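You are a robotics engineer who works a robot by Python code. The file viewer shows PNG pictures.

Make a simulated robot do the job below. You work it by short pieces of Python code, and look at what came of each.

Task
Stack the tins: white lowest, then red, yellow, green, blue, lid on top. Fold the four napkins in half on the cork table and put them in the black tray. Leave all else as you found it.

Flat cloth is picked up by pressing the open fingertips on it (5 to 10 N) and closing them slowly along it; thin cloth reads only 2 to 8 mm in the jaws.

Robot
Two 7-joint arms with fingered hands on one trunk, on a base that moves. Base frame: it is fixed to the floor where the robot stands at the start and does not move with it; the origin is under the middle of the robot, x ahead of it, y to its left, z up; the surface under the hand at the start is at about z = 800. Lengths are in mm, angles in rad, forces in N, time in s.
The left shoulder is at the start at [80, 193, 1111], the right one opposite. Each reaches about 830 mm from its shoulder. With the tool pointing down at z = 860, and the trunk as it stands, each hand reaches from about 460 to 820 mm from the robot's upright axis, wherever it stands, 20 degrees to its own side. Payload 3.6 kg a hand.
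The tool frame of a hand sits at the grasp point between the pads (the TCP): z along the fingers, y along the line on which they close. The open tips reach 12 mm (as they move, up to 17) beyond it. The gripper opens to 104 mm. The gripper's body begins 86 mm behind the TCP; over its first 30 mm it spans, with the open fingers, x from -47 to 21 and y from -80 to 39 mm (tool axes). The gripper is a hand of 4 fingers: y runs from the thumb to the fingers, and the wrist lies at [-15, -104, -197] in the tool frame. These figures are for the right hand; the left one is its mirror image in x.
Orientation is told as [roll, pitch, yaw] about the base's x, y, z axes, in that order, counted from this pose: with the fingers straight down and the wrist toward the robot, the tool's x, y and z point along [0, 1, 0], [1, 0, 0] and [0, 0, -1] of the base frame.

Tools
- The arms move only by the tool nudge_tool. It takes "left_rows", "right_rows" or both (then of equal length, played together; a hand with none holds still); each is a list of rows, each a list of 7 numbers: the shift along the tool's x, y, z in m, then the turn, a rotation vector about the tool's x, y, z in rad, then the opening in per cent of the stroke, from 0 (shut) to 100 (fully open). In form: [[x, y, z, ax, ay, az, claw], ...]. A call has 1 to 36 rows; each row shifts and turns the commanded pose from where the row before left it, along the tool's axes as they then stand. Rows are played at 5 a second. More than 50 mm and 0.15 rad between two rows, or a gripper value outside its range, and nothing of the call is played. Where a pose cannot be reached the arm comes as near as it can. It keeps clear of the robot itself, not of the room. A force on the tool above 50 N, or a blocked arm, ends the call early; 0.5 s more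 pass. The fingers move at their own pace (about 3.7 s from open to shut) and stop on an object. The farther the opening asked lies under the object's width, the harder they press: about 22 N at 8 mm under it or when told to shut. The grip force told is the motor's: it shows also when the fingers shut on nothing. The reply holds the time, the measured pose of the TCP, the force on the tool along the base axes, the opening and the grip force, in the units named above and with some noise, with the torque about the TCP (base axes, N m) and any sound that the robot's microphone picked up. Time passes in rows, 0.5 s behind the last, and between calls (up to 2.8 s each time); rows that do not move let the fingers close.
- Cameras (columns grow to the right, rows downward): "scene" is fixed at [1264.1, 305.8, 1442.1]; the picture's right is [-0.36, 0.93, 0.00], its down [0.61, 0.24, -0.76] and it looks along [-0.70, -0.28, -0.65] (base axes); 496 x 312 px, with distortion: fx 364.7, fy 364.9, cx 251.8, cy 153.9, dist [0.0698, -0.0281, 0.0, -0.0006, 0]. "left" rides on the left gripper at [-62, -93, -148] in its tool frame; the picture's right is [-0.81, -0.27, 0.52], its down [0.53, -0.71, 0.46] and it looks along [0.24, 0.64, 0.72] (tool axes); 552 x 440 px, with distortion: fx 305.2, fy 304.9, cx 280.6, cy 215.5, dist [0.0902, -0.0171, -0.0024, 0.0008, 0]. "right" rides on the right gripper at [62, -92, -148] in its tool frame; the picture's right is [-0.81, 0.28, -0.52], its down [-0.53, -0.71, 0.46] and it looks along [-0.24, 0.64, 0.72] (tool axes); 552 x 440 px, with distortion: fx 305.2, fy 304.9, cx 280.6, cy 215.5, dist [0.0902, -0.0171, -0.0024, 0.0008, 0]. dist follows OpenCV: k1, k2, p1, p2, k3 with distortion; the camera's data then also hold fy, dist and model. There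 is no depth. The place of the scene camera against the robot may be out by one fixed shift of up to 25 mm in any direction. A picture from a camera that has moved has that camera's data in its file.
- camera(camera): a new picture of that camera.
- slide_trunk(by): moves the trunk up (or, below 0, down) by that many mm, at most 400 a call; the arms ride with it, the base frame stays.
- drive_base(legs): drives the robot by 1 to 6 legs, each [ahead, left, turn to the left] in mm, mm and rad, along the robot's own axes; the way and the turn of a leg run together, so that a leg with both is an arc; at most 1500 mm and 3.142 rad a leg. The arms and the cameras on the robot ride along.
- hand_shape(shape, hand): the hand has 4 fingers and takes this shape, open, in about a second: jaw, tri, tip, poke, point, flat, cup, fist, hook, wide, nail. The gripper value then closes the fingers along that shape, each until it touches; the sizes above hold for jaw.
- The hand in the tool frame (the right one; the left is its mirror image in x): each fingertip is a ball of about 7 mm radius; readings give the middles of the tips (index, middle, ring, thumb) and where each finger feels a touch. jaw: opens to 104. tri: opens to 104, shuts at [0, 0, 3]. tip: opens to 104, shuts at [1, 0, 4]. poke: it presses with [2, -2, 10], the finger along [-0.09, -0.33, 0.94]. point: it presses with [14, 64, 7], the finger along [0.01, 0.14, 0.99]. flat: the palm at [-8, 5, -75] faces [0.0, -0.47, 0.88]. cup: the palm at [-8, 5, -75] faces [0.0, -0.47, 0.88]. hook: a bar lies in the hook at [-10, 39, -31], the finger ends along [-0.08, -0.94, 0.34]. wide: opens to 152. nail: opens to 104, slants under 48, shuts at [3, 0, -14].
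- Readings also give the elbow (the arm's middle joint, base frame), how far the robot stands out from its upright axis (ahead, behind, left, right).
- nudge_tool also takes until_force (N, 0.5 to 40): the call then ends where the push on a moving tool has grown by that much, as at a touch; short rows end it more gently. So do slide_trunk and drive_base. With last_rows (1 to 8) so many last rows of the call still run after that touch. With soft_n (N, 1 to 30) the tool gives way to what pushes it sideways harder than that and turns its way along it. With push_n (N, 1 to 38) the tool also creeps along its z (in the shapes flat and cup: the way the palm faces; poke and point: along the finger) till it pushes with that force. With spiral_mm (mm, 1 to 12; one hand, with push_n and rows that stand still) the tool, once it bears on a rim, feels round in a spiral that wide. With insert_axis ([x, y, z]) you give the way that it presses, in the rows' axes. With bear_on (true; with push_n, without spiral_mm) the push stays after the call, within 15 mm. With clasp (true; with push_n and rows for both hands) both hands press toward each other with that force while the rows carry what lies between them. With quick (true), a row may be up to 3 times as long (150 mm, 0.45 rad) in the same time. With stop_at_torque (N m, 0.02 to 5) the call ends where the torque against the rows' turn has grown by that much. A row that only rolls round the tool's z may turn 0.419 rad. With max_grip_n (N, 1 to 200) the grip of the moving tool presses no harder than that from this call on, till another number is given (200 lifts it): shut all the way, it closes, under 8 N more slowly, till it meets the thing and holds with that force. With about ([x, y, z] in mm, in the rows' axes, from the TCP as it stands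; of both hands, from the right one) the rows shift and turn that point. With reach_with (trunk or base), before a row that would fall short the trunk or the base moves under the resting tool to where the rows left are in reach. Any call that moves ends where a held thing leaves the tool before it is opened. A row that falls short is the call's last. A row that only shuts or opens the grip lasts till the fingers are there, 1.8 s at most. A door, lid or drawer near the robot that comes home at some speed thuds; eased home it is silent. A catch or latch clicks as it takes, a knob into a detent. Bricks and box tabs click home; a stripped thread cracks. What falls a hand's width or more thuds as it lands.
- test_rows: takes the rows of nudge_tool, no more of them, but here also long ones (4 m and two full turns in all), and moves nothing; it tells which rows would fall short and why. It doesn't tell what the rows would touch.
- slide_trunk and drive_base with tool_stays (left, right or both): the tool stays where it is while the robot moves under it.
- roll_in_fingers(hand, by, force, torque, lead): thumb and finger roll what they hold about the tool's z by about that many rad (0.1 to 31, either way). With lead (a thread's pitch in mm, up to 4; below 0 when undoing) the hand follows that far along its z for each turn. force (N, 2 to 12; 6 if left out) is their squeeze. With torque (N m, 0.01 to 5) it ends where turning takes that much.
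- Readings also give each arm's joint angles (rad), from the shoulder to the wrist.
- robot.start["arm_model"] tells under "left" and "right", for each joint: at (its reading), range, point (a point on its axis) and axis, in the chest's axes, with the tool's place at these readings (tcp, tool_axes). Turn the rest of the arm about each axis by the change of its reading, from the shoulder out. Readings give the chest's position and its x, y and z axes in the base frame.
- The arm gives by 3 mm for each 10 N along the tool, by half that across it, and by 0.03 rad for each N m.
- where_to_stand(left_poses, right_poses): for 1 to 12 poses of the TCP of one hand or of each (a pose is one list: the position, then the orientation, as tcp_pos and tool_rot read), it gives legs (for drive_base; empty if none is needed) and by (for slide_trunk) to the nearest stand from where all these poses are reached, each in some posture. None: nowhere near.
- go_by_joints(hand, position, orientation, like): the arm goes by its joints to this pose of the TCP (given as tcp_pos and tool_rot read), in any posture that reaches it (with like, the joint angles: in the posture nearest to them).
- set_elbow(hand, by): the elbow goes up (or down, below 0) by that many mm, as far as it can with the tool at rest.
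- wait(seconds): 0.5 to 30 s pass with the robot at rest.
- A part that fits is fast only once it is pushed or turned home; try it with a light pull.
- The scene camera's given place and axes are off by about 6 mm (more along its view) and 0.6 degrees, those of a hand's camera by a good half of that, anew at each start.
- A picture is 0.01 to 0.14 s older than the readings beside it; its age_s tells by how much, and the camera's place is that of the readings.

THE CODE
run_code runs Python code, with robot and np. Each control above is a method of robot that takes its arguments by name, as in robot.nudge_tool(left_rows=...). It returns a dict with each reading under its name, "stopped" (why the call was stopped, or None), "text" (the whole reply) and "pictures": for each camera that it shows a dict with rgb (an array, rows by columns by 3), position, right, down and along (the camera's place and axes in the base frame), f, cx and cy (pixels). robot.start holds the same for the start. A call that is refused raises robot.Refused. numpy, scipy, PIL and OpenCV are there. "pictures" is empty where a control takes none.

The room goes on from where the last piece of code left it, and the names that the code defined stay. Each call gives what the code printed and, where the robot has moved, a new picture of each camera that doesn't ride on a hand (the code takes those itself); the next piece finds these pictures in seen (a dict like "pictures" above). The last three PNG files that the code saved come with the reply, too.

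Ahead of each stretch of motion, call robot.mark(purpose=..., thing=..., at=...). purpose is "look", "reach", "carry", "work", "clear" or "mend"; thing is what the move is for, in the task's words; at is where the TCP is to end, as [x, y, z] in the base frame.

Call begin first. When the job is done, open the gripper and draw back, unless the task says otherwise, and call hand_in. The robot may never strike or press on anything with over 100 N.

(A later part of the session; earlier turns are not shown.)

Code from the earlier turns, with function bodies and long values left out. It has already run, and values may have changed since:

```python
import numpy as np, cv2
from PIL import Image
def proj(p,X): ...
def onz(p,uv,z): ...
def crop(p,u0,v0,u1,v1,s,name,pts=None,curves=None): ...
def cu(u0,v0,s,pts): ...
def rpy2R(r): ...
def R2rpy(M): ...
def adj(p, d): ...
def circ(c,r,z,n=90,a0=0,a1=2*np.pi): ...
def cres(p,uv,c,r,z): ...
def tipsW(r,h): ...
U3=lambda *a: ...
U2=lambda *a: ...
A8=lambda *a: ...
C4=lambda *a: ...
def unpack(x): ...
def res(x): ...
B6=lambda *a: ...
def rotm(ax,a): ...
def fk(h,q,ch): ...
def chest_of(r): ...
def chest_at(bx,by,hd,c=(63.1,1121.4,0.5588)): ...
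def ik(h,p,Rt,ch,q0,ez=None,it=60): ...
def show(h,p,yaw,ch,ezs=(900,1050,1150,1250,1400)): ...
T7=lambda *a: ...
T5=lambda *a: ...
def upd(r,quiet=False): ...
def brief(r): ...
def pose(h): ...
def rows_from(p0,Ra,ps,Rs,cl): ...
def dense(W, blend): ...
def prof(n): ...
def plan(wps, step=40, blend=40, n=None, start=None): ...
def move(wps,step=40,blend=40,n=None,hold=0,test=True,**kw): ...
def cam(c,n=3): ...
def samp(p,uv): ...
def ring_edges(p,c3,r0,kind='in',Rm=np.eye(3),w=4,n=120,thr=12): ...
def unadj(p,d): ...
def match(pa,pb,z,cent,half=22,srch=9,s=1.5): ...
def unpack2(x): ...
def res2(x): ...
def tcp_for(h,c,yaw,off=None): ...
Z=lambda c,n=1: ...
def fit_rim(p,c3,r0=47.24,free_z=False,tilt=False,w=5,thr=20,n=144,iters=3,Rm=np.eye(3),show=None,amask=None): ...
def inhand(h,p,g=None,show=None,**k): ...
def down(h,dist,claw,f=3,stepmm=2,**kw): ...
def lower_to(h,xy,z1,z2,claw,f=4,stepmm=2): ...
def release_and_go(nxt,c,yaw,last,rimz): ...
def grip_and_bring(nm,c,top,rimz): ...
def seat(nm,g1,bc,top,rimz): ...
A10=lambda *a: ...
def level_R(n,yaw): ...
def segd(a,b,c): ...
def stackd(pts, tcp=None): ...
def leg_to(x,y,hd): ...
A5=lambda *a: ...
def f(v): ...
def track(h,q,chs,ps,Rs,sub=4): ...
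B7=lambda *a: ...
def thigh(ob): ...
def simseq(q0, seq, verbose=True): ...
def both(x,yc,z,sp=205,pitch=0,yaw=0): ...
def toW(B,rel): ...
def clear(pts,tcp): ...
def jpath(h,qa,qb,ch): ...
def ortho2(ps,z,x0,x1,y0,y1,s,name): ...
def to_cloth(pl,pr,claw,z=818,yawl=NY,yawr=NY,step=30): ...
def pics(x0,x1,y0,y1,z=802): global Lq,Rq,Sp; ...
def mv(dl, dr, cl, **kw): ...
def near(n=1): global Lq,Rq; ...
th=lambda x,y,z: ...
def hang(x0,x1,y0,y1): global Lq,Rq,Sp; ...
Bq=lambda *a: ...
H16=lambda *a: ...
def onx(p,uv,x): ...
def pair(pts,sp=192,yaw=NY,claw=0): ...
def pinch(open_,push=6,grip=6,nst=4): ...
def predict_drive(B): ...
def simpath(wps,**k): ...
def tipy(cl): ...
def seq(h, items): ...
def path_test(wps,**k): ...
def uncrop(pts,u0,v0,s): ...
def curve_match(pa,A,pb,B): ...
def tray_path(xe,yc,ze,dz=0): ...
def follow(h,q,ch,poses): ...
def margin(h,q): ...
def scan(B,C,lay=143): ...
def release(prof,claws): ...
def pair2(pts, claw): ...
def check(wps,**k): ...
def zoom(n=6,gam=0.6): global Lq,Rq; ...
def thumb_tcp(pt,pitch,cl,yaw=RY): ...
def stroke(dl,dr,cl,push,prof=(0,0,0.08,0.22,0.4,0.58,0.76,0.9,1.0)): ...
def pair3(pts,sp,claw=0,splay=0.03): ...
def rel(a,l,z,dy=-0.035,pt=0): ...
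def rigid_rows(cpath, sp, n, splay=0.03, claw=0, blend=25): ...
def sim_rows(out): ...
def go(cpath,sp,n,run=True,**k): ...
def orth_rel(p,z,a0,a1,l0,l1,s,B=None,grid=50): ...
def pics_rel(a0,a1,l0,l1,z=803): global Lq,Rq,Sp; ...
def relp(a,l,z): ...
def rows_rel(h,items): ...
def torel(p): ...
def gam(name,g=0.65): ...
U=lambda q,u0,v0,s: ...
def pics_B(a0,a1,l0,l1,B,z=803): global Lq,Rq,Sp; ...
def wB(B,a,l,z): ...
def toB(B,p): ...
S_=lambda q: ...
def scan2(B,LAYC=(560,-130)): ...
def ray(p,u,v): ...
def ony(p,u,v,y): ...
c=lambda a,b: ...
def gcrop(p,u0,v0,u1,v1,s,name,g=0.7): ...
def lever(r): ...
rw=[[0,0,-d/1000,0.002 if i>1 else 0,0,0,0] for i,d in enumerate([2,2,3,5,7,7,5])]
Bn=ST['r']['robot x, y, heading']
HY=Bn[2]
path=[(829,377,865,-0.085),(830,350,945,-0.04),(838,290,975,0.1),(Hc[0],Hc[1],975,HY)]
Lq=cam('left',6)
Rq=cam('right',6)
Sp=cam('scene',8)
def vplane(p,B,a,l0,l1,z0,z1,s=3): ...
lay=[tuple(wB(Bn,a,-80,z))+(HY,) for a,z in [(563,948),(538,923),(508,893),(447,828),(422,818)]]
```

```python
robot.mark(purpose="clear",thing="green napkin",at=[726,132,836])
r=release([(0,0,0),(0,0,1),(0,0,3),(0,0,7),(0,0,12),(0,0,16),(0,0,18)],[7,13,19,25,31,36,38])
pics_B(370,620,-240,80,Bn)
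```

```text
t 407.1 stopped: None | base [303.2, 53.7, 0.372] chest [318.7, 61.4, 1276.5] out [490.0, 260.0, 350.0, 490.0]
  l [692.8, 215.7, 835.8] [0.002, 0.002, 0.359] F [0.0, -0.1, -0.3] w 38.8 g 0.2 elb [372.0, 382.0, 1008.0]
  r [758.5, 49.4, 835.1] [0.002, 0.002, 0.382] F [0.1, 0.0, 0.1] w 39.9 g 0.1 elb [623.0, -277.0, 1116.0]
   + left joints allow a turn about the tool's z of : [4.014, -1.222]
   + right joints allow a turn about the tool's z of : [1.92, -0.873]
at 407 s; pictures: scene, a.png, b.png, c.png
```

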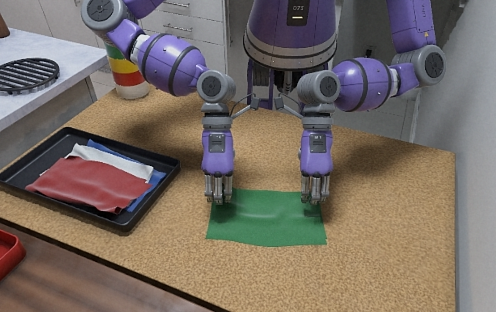

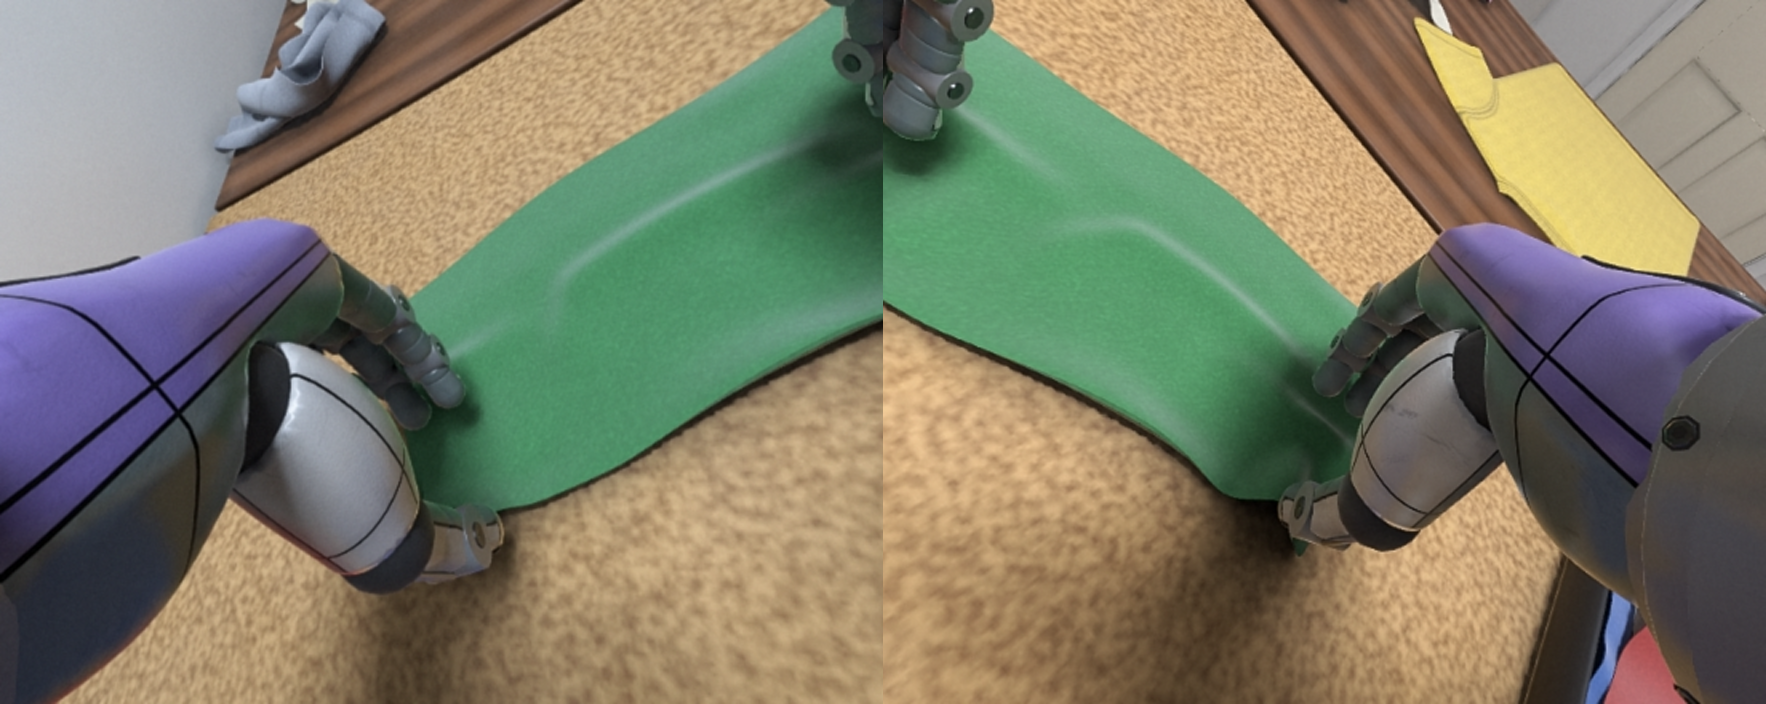

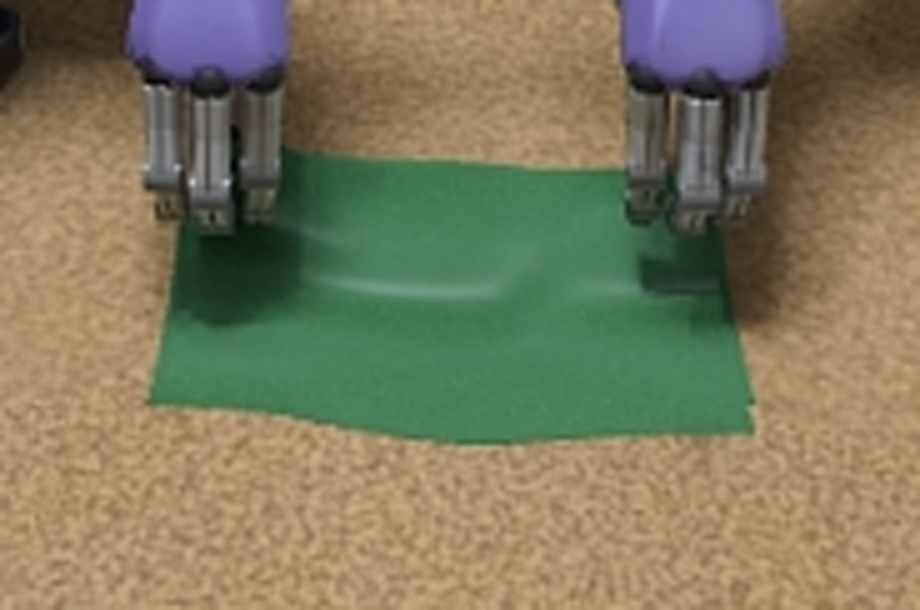

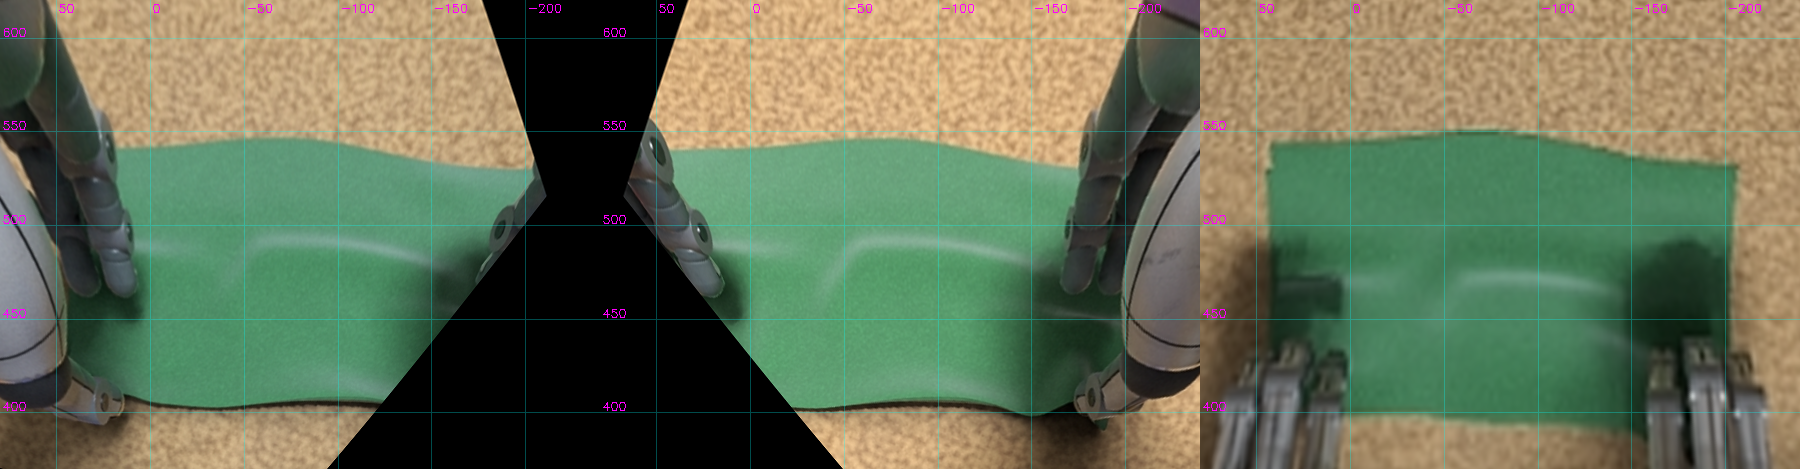

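```python
robot.mark(purpose="reach",thing="green napkin",at=list(np.round(wB(Bn,415,-80,812))))
wp={'left':[(wB(Bn,417.5,10,828),[0,-0.014,HY-0.02],38),(wB(Bn,417.5,10,816.5),[0,-0.014,HY-0.02],38)],
    'right':[(wB(Bn,411,-170,830),[0,-0.012,HY-0.02],38),(wB(Bn,411,-170,816.5),[0,-0.012,HY-0.02],38)]}
r=move(wp,n=5,blend=8)
r=upd(robot.nudge_tool(left_rows=Z(38,3),right_rows=Z(38,3),push_n=5)); print(lever(r))
near(3)
```

```text
t 408.5 stopped: None | base [303.2, 53.7, 0.372] chest [318.5, 61.4, 1276.8] out [480.0, 260.0, 350.0, 490.0]
  l [688.6, 214.6, 816.5] [-0.004, -0.017, 0.354] F [-0.2, -0.1, 0.2] w 38.8 g 0.0 elb [362.0, 380.0, 1004.0]
  r [748.7, 44.3, 817.2] [0.002, -0.016, 0.346] F [0.5, -0.1, 0.6] w 40.2 g 0.1 elb [616.0, -278.0, 1108.0]
   + left joints allow a turn about the tool's z of : [4.014, -1.396]
   + right joints allow a turn about the tool's z of : [1.92, -0.873]
t 409.4 stopped: None | base [303.2, 53.7, 0.372] chest [318.1, 61.3, 1276.9] out [480.0, 260.0, 350.0, 490.0]
  l [689.1, 214.4, 812.5] [-0.003, -0.019, 0.354] F [-0.3, 0.3, 2.4] w 39.2 g 0.2 elb [362.0, 379.0, 1003.0]
  r [749.0, 44.2, 812.2] [0.002, -0.018, 0.347] F [0.3, -0.5, 2.7] w 40.2 g 0.0 elb [615.0, -276.0, 1106.0]
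   + left_mean force : [-0.08, 0.01, 0.62]
   + left_touch : [None, None, None, [-4.5, -31.3, 11.8]]
   + right_mean force : [0.54, -0.16, 0.58]
   + right_touch : [None, None, None, [2.7, -31.7, 12.2]]
   + left joints allow a turn about the tool's z of : [4.014, -1.396]
   + right joints allow a turn about the tool's z of : [1.92, -0.873]
{'left': (np.float64(2.4), 6), 'right': (np.float64(2.7), 24)}
at 409 s; pictures: scene, a.png
```

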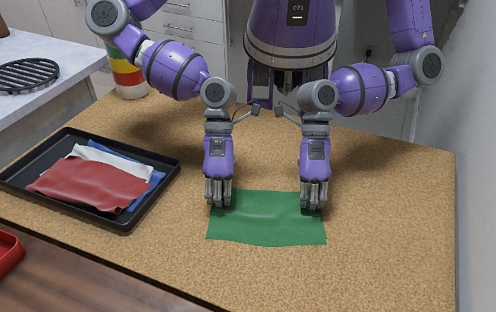

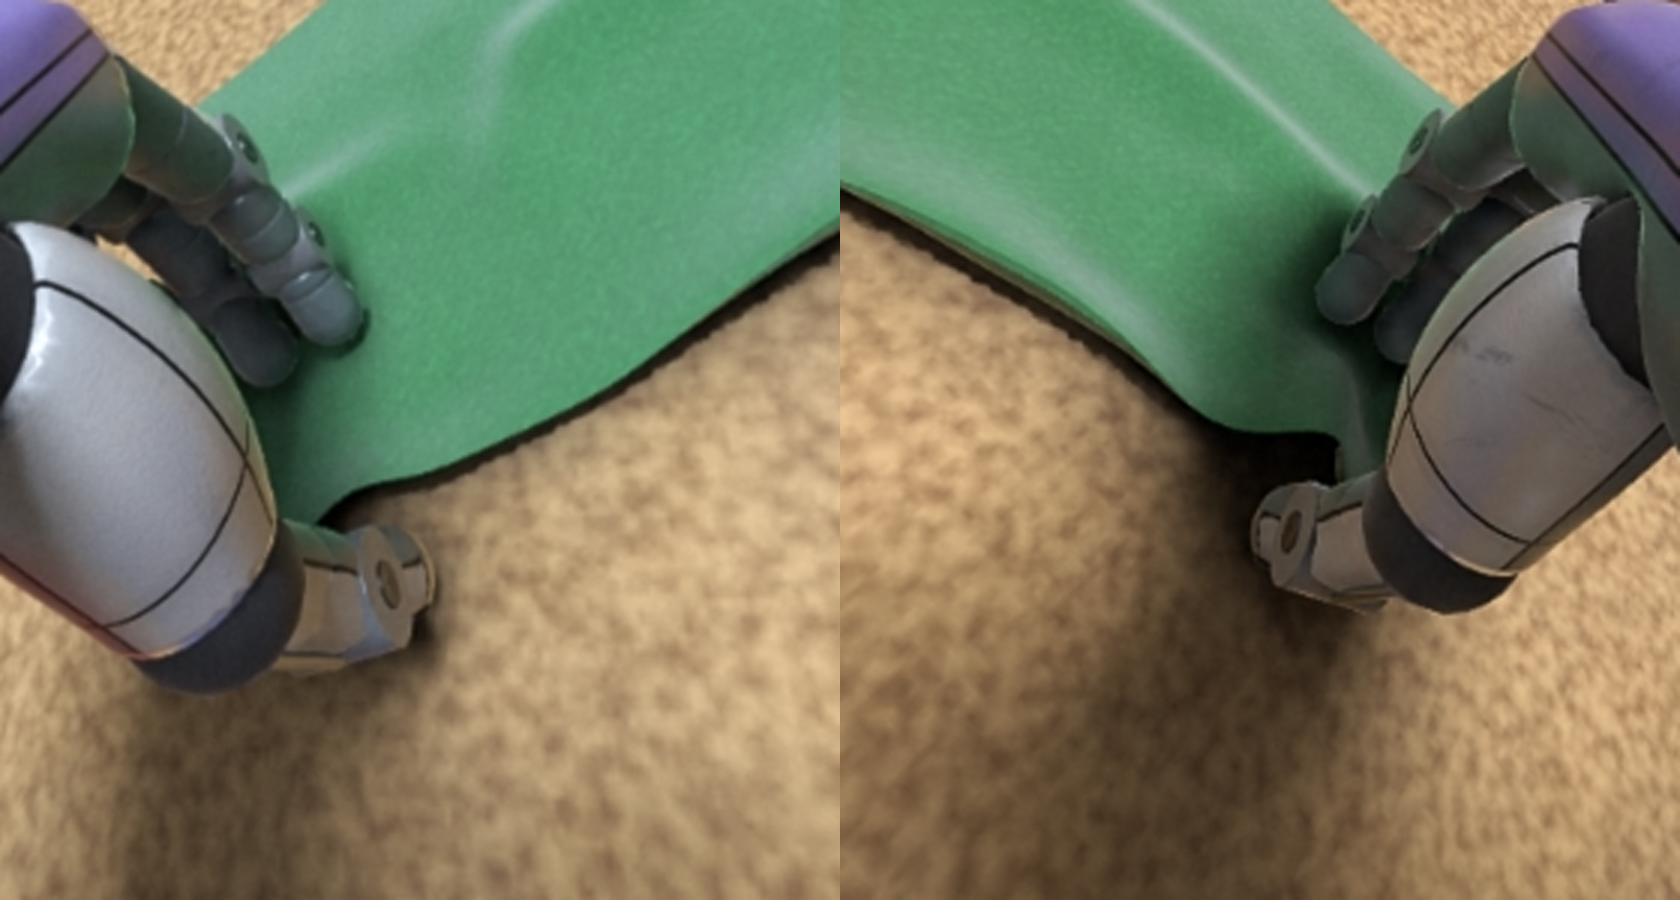

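```python
for z in (806,812):
    print(z,toB(Bn,onz(Lq,(170+350/3,140+492/3),z)).round(),toB(Bn,onz(Rq,(110+(1325-840)/3,140+433/3),z)).round())
robot.mark(purpose="reach",thing="green napkin",at=list(np.round(wB(Bn,418,-80,812))))
r=upd(robot.nudge_tool(left_rows=[[0,0,0,0.004,0,0,38]]+Z(38,1),right_rows=[[0,0,0,0.007,0,0,38]]+Z(38,1),push_n=5)); print(lever(r))
rw=Z(0,1)+[[0,0.001,0,0,0,0,0]]*3+Z(0,5)
r=upd(robot.nudge_tool(left_rows=rw,right_rows=rw,push_n=5,max_grip_n=6)); print(lever(r))
for h in ('left','right'): print(h,r[h+'_fingertips'],r.get(h+'_touch'))
pics_B(370,620,-240,80,Bn); near(3)
```

```text
Traceback (most recent call last):
  File "code169", line 2, in <module>
    print(z,toB(Bn,onz(Lq,(170+350/3,140+492/3),z)).round(),toB(Bn,onz(Rq,(110+(1325-840)/3,140+433/3),z)).round())
                   ~~~^^^^^^^^^^^^^^^^^^^^^^^^^^^^
  File "code2", line 26, in onz
    d=ray(p,uv); t=(z-p['position'][2])/d[...,2]
TypeError: ray() missing 1 required positional argument: 'v'
at 409 s; pictures: none, as the robot has not moved
```

```python
def ray(p,uv):
    uv=np.array(uv,float); K=np.array([[p['f'],0,p['cx']],[0,p.get('fy',p['f']),p['cy']],[0,0,1]])
    n=cv2.undistortPoints(uv.reshape(-1,1,2),K,np.array(p['dist'],float)).reshape(uv.shape)
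    d=np.array(p['along'])+n[...,:1]*np.array(p['right'])+n[...,1:]*np.array(p['down'])
    return d/np.linalg.norm(d,axis=-1,keepdims=True)
for z in (806,812):
    print(z,toB(Bn,onz(Lq,(170+350/3,140+492/3),z)).round(),toB(Bn,onz(Rq,(110+(1325-840)/3,140+433/3),z)).round())
robot.mark(purpose="reach",thing="green napkin",at=[float(a) for a in np.round(wB(Bn,418,-80,812))])
r=upd(robot.nudge_tool(left_rows=[[0,0,0,0.004,0,0,38]]+Z(38,1),right_rows=[[0,0,0,0.007,0,0,38]]+Z(38,1),push_n=5)); print(lever(r))
rw=Z(0,1)+[[0,0.001,0,0,0,0,0]]*3+Z(0,5)
r=upd(robot.nudge_tool(left_rows=rw,right_rows=rw,push_n=5,max_grip_n=6)); print(lever(r))
for h in ('left','right'): print(h,r[h+'_fingertips'],r.get(h+'_touch'))
pics_B(370,620,-240,80,Bn); near(3)
```

```text
806 [410.  14. 806.] [ 408. -173.  806.]
812 [406.  12. 812.] [ 405. -171.  812.]
t 410.1 stopped: None | base [303.2, 53.7, 0.372] chest [317.7, 61.3, 1277.0] out [480.0, 260.0, 350.0, 490.0]
  l [689.3, 214.1, 812.3] [-0.005, -0.019, 0.354] F [-0.9, 1.0, 6.7] w 39.5 g 0.0 elb [362.0, 378.0, 1003.0]
  r [749.2, 44.3, 812.5] [0.002, -0.011, 0.347] F [0.3, -0.9, 6.4] w 38.5 g 0.0 elb [616.0, -276.0, 1106.0]
   + left_touch : [None, None, None, [-3.3, -30.8, 12.4]]
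   + right_touch : [None, None, None, [3.2, -31.2, 12.2]]
   + left joints allow a turn about the tool's z of : [4.014, -1.396]
   + right joints allow a turn about the tool's z of : [1.92, -0.873]
{'left': (np.float64(6.7), 19), 'right': (np.float64(6.4), 14)}
t 413.8 stopped: None | base [303.2, 53.7, 0.372] chest [317.4, 61.2, 1276.8] out [460.0, 260.0, 350.0, 490.0]
  l [690.8, 214.5, 813.5] [-0.009, -0.014, 0.351] F [-2.0, -1.2, 3.9] w 0.0 g 5.9 elb [363.0, 379.0, 1003.0]
  r [749.8, 45.4, 813.5] [0.004, -0.009, 0.347] F [-1.7, 0.3, 5.8] w 0.0 g 6.2 elb [616.0, -275.0, 1106.0]
   + left_mean force : [-2.58, -1.38, 4.83]
   + right_mean force : [-2.08, 0.39, 5.18]
   + right_touch : [None, None, None, [3.3, -17.7, 12.7]]
   + left joints allow a turn about the tool's z of : [3.84, -1.396]
   + right joints allow a turn about the tool's z of : [1.92, -0.873]
{'left': (np.float64(3.9), -4), 'right': (np.float64(5.8), 24)}
left [[-7.1, 0.4, 3.1], [11.5, 0.4, 4.4], [27.2, 0.6, 1.1], [-0.4, -11.9, 4.3]] None
right [[5.8, 0.0, 2.9], [-11.5, 1.4, 4.2], [-27.9, -1.0, 0.9], [-0.2, -13.0, 4.8]] [None, None, None, [3.3, -17.7, 12.7]]
at 414 s; pictures: scene, b.png, c.png, a.png
```

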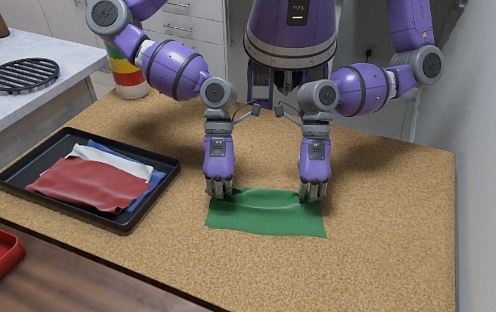

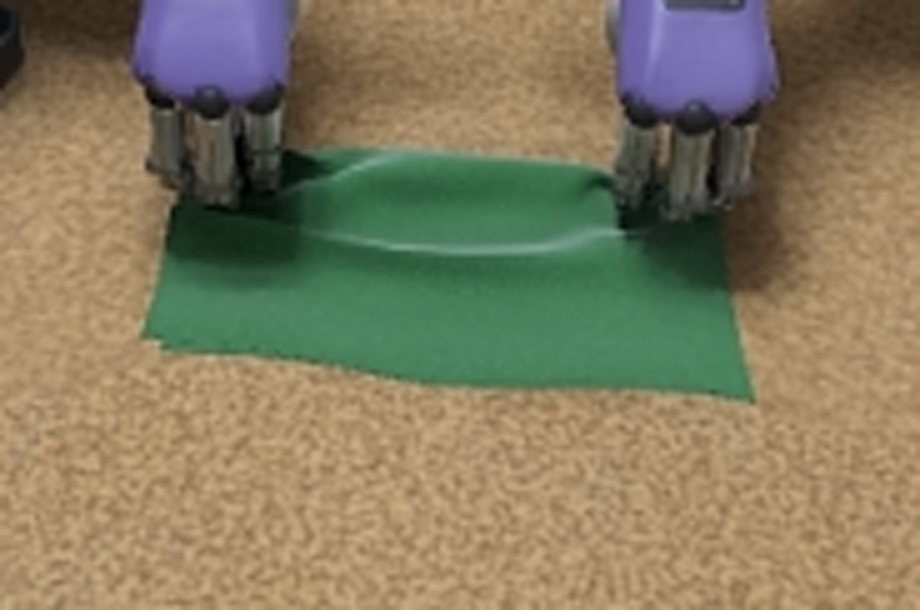

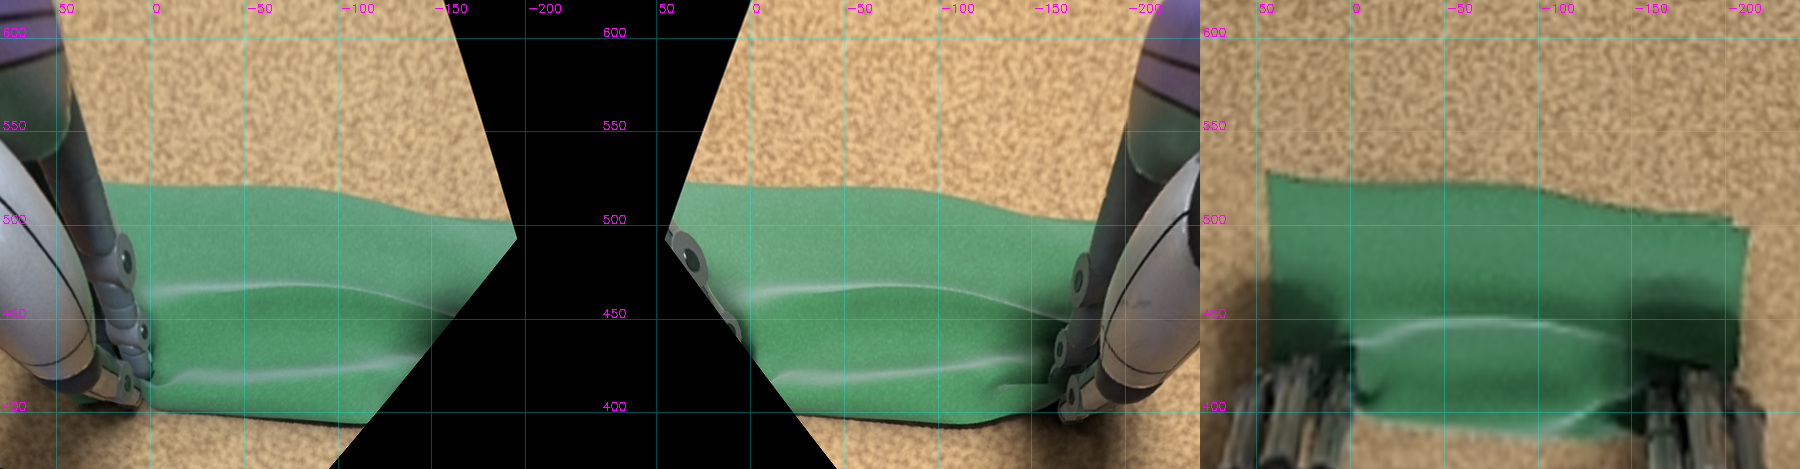

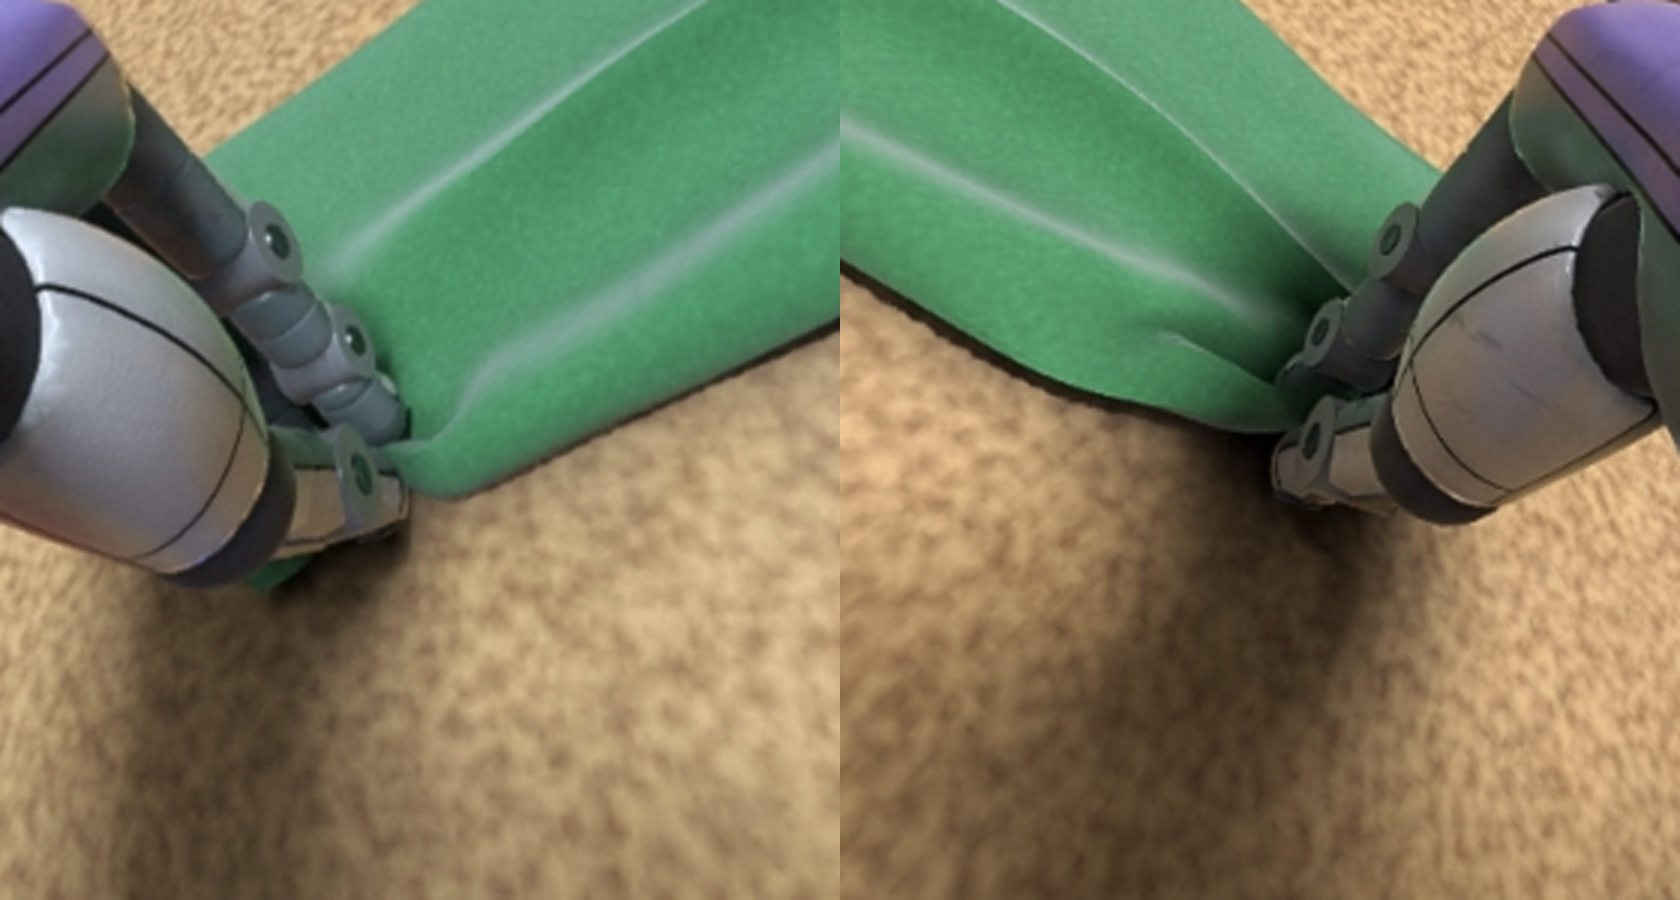

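```python
r=upd(robot.nudge_tool(left_rows=Z(0,2),right_rows=Z(0,2),push_n=4,max_grip_n=13))
for h in ('left','right'): print(h,r[h+'_fingertips'])
sp=np.linalg.norm(pose('left')[0]-pose('right')[0]); print(sp)
BT=(290.6,-143.5,0.0); TY=-0.03
up=[tuple(wB(Bn,a,l,z))+(HY+y,) for a,l,z,y in [(417,-80,842,-0.03),(450,-82,895,-0.03),(515,-92,955,-0.03),(597,-125,985,-0.03)]]
robot.mark(purpose="carry",thing="green napkin",at=[888,-268,985])
r=go(up,sp-1,22,splay=0.01,blend=25)
predict_drive(BT)
hang(780,1000,0,330)
```

```text
t 414.6 stopped: None | base [303.2, 53.7, 0.372] chest [317.7, 61.2, 1276.8] out [460.0, 260.0, 350.0, 490.0]
  l [691.0, 214.5, 813.5] [-0.009, -0.014, 0.351] F [-2.3, -1.1, 3.7] w 0.0 g 12.8 elb [363.0, 379.0, 1003.0]
  r [749.9, 45.4, 813.9] [0.004, -0.009, 0.347] F [-0.5, 0.5, 2.7] w 0.0 g 13.2 elb [616.0, -275.0, 1106.0]
   + left_mean force : [-2.25, -1.21, 3.96]
   + right_mean force : [-1.3, 0.63, 3.79]
   + left joints allow a turn about the tool's z of : [3.84, -1.396]
   + right joints allow a turn about the tool's z of : [1.92, -0.873]
left [[-9.2, -1.4, 2.5], [11.5, 0.4, 4.4], [27.2, 0.6, 1.1], [-1.0, -10.0, 3.7]]
right [[7.0, -0.1, 2.4], [-11.8, -0.3, 4.0], [-27.9, -1.0, 0.9], [0.6, -12.5, 4.1]]
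179.06473689702278
left end [875. 238. 985.] elbow [ 519.  340. 1111.] stack clearance 529 elbow ymax 386 err 0.0
right end [935.  70. 985.] elbow [ 684. -223. 1182.] stack clearance 114 elbow ymax -223 err 0.0
max step 13 every row is in reach
t 419.6 stopped: None | base [303.2, 53.7, 0.372] chest [318.7, 61.4, 1276.6] out [640.0, 260.0, 260.0, 470.0]
  l [876.7, 238.4, 982.6] [0.009, 0.0, 0.339] F [-0.3, -0.1, 0.1] w 0.0 g 13.4 elb [520.0, 336.0, 1108.0]
  r [935.9, 71.0, 983.9] [-0.002, 0.0, 0.351] F [0.4, -0.2, 0.0] w 0.0 g 12.7 elb [685.0, -221.0, 1180.0]
   + left joints allow a turn about the tool's z of : [1.396, -1.047]
   + right joints allow a turn about the tool's z of : [1.396, -1.571]
left end [ 888. -181.  978.] elbow [ 591.   39. 1105.] stack clearance 340 ymax 333
right end [ 882. -358.  978.] elbow [ 544. -540. 1177.] stack clearance 95 ymax 20
at 420 s; pictures: scene, a.png, b.png
```

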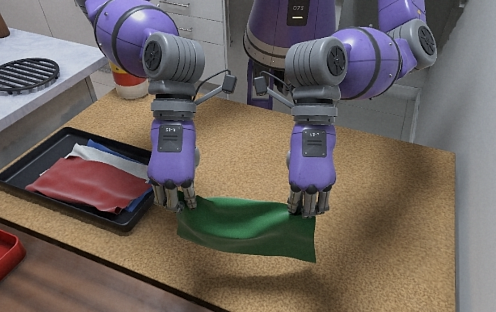

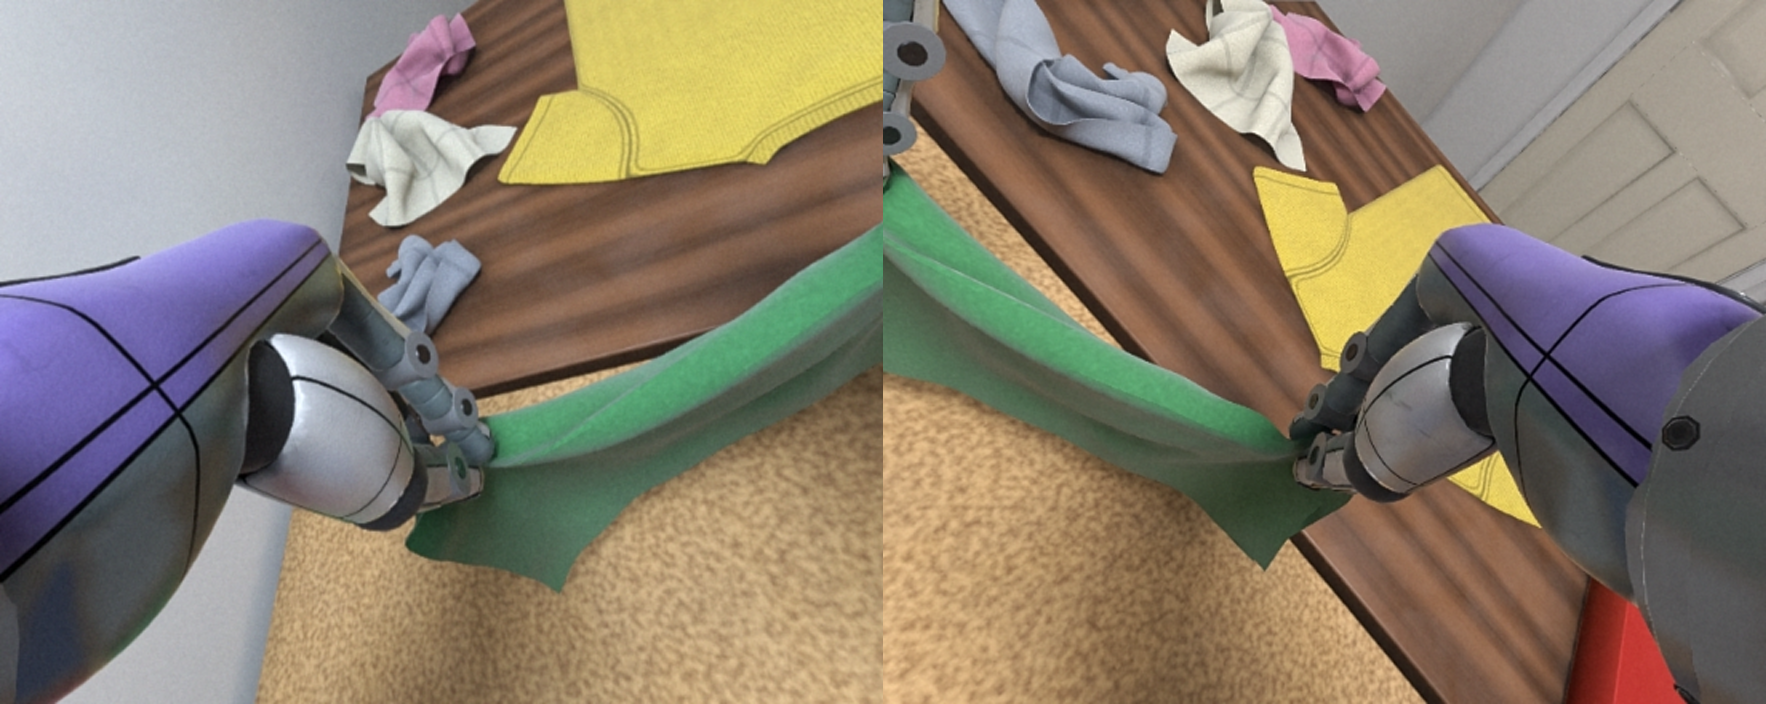

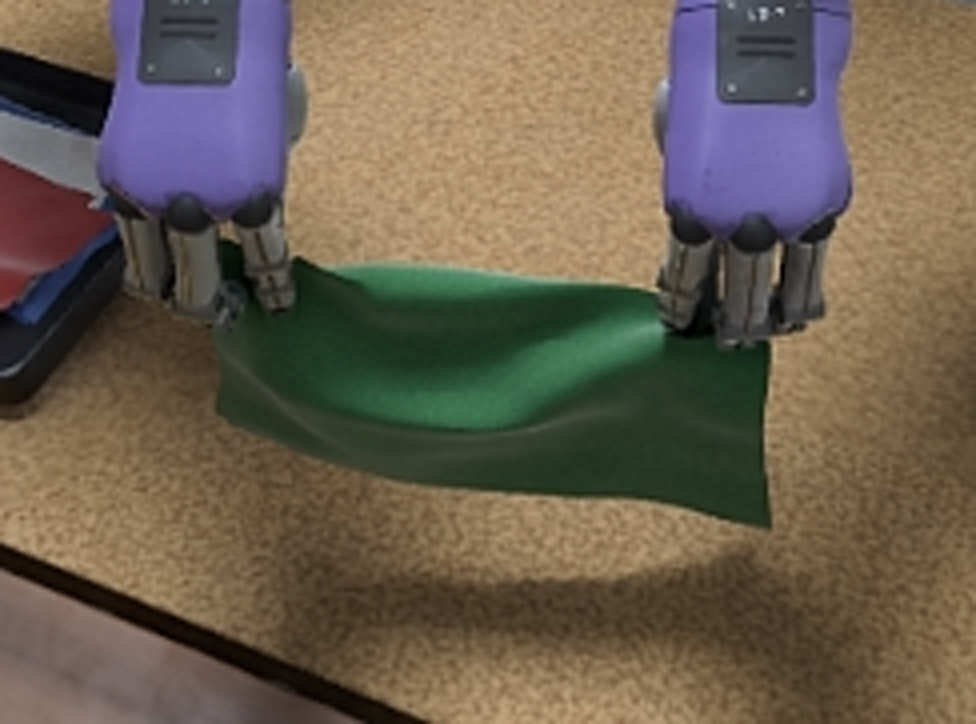

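```python
robot.mark(purpose="carry",thing="green napkin",at=[886,-268,984])
r=upd(robot.drive_base(legs=[leg_to(290.6,-141,-0.005)]))
Bt=r['robot x, y, heading']; HY=Bt[2]
hang(700,980,-460,-90)
Lq=cam('left',6);Rq=cam('right',6);Sp=cam('scene',8)
c0=toB(Bt,(pose('left')[0]+pose('right')[0])/2); print(c0)
Image.fromarray(np.concatenate([vplane(p,Bt,c0[0],c0[1]-150,c0[1]+150,800,1010,2) for p in (Lq,Rq,Sp)],1)).save('c.png')
```

```text
t 423.0 stopped: None | base [289.2, -137.7, 0.007] chest [307.0, -137.2, 1276.6] out [640.0, 260.0, 260.0, 470.0]
  l [891.2, -172.4, 981.9] [0.005, 0.0, -0.038] F [0.0, 0.0, 0.0] w 0.0 g 12.9 elb [593.0, 47.0, 1108.0]
  r [886.3, -349.7, 983.8] [-0.002, 0.0, -0.016] F [0.3, -0.1, -0.3] w 0.0 g 13.3 elb [547.0, -533.0, 1180.0]
[ 598.672 -127.544  982.85 ]
at 423 s; pictures: scene, a.png, b.png, c.png
```

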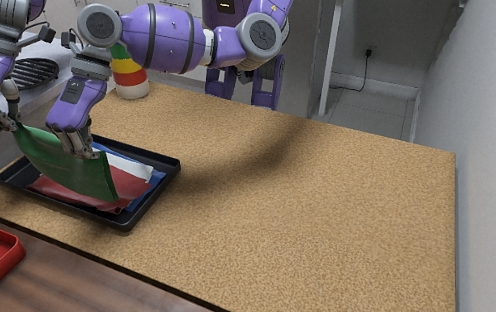

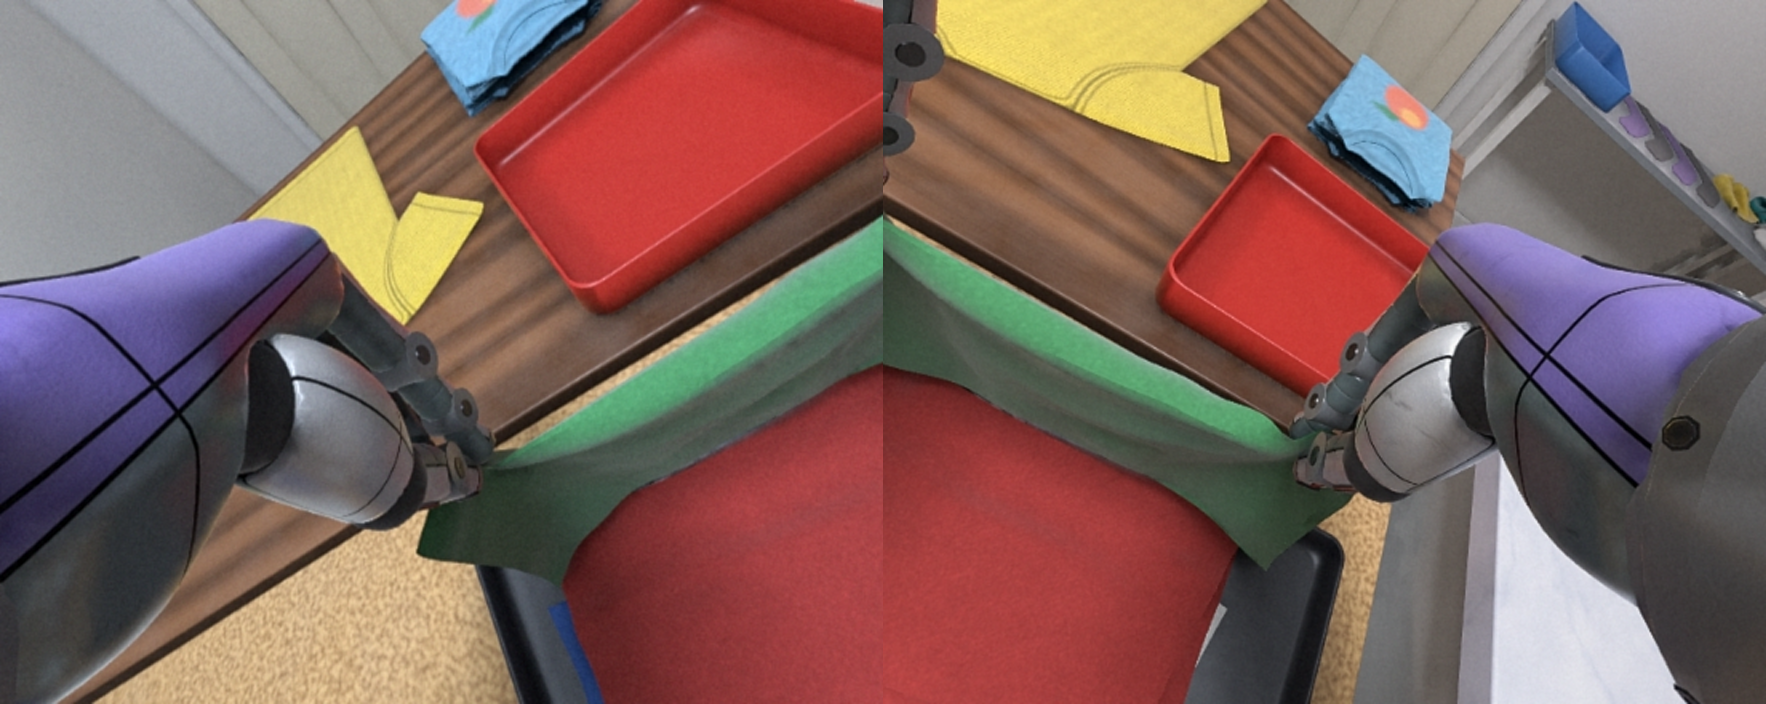

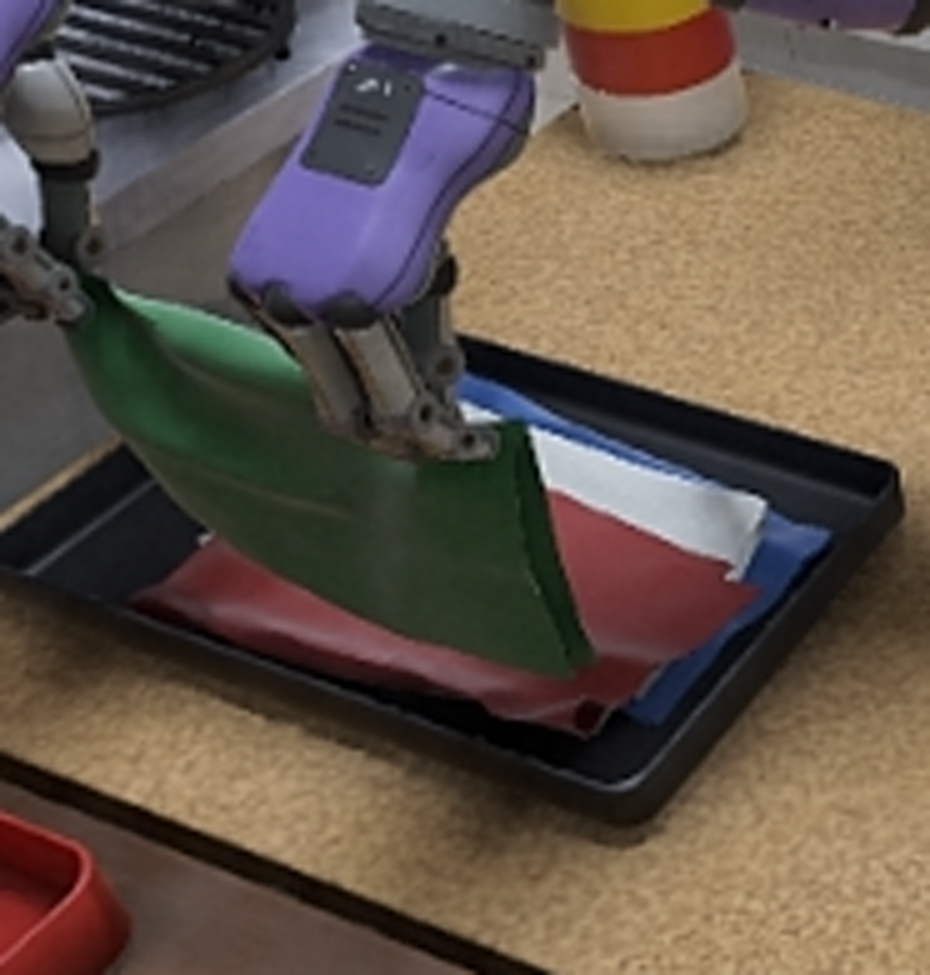

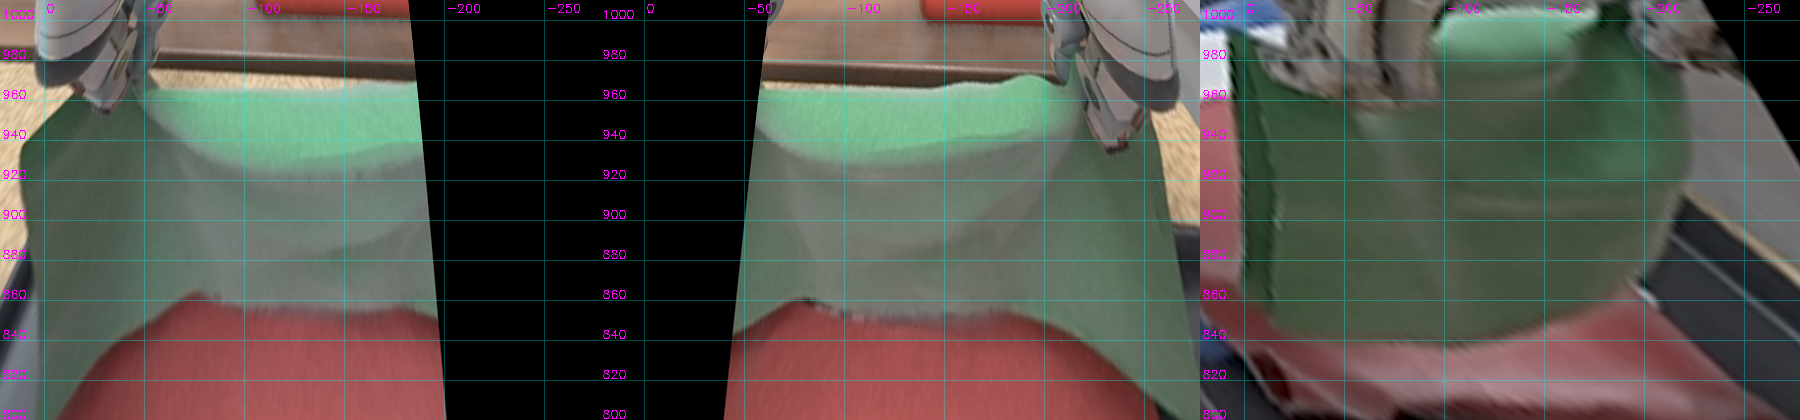

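```python
gcrop(Sp,80,170,140,215,18,'a.png'); gcrop(Lq,300,300,420,400,9,'b.png'); gcrop(Rq,170,280,300,380,9,'c.png')
```

```text
at 423 s; pictures: a.png, b.png, c.png
```

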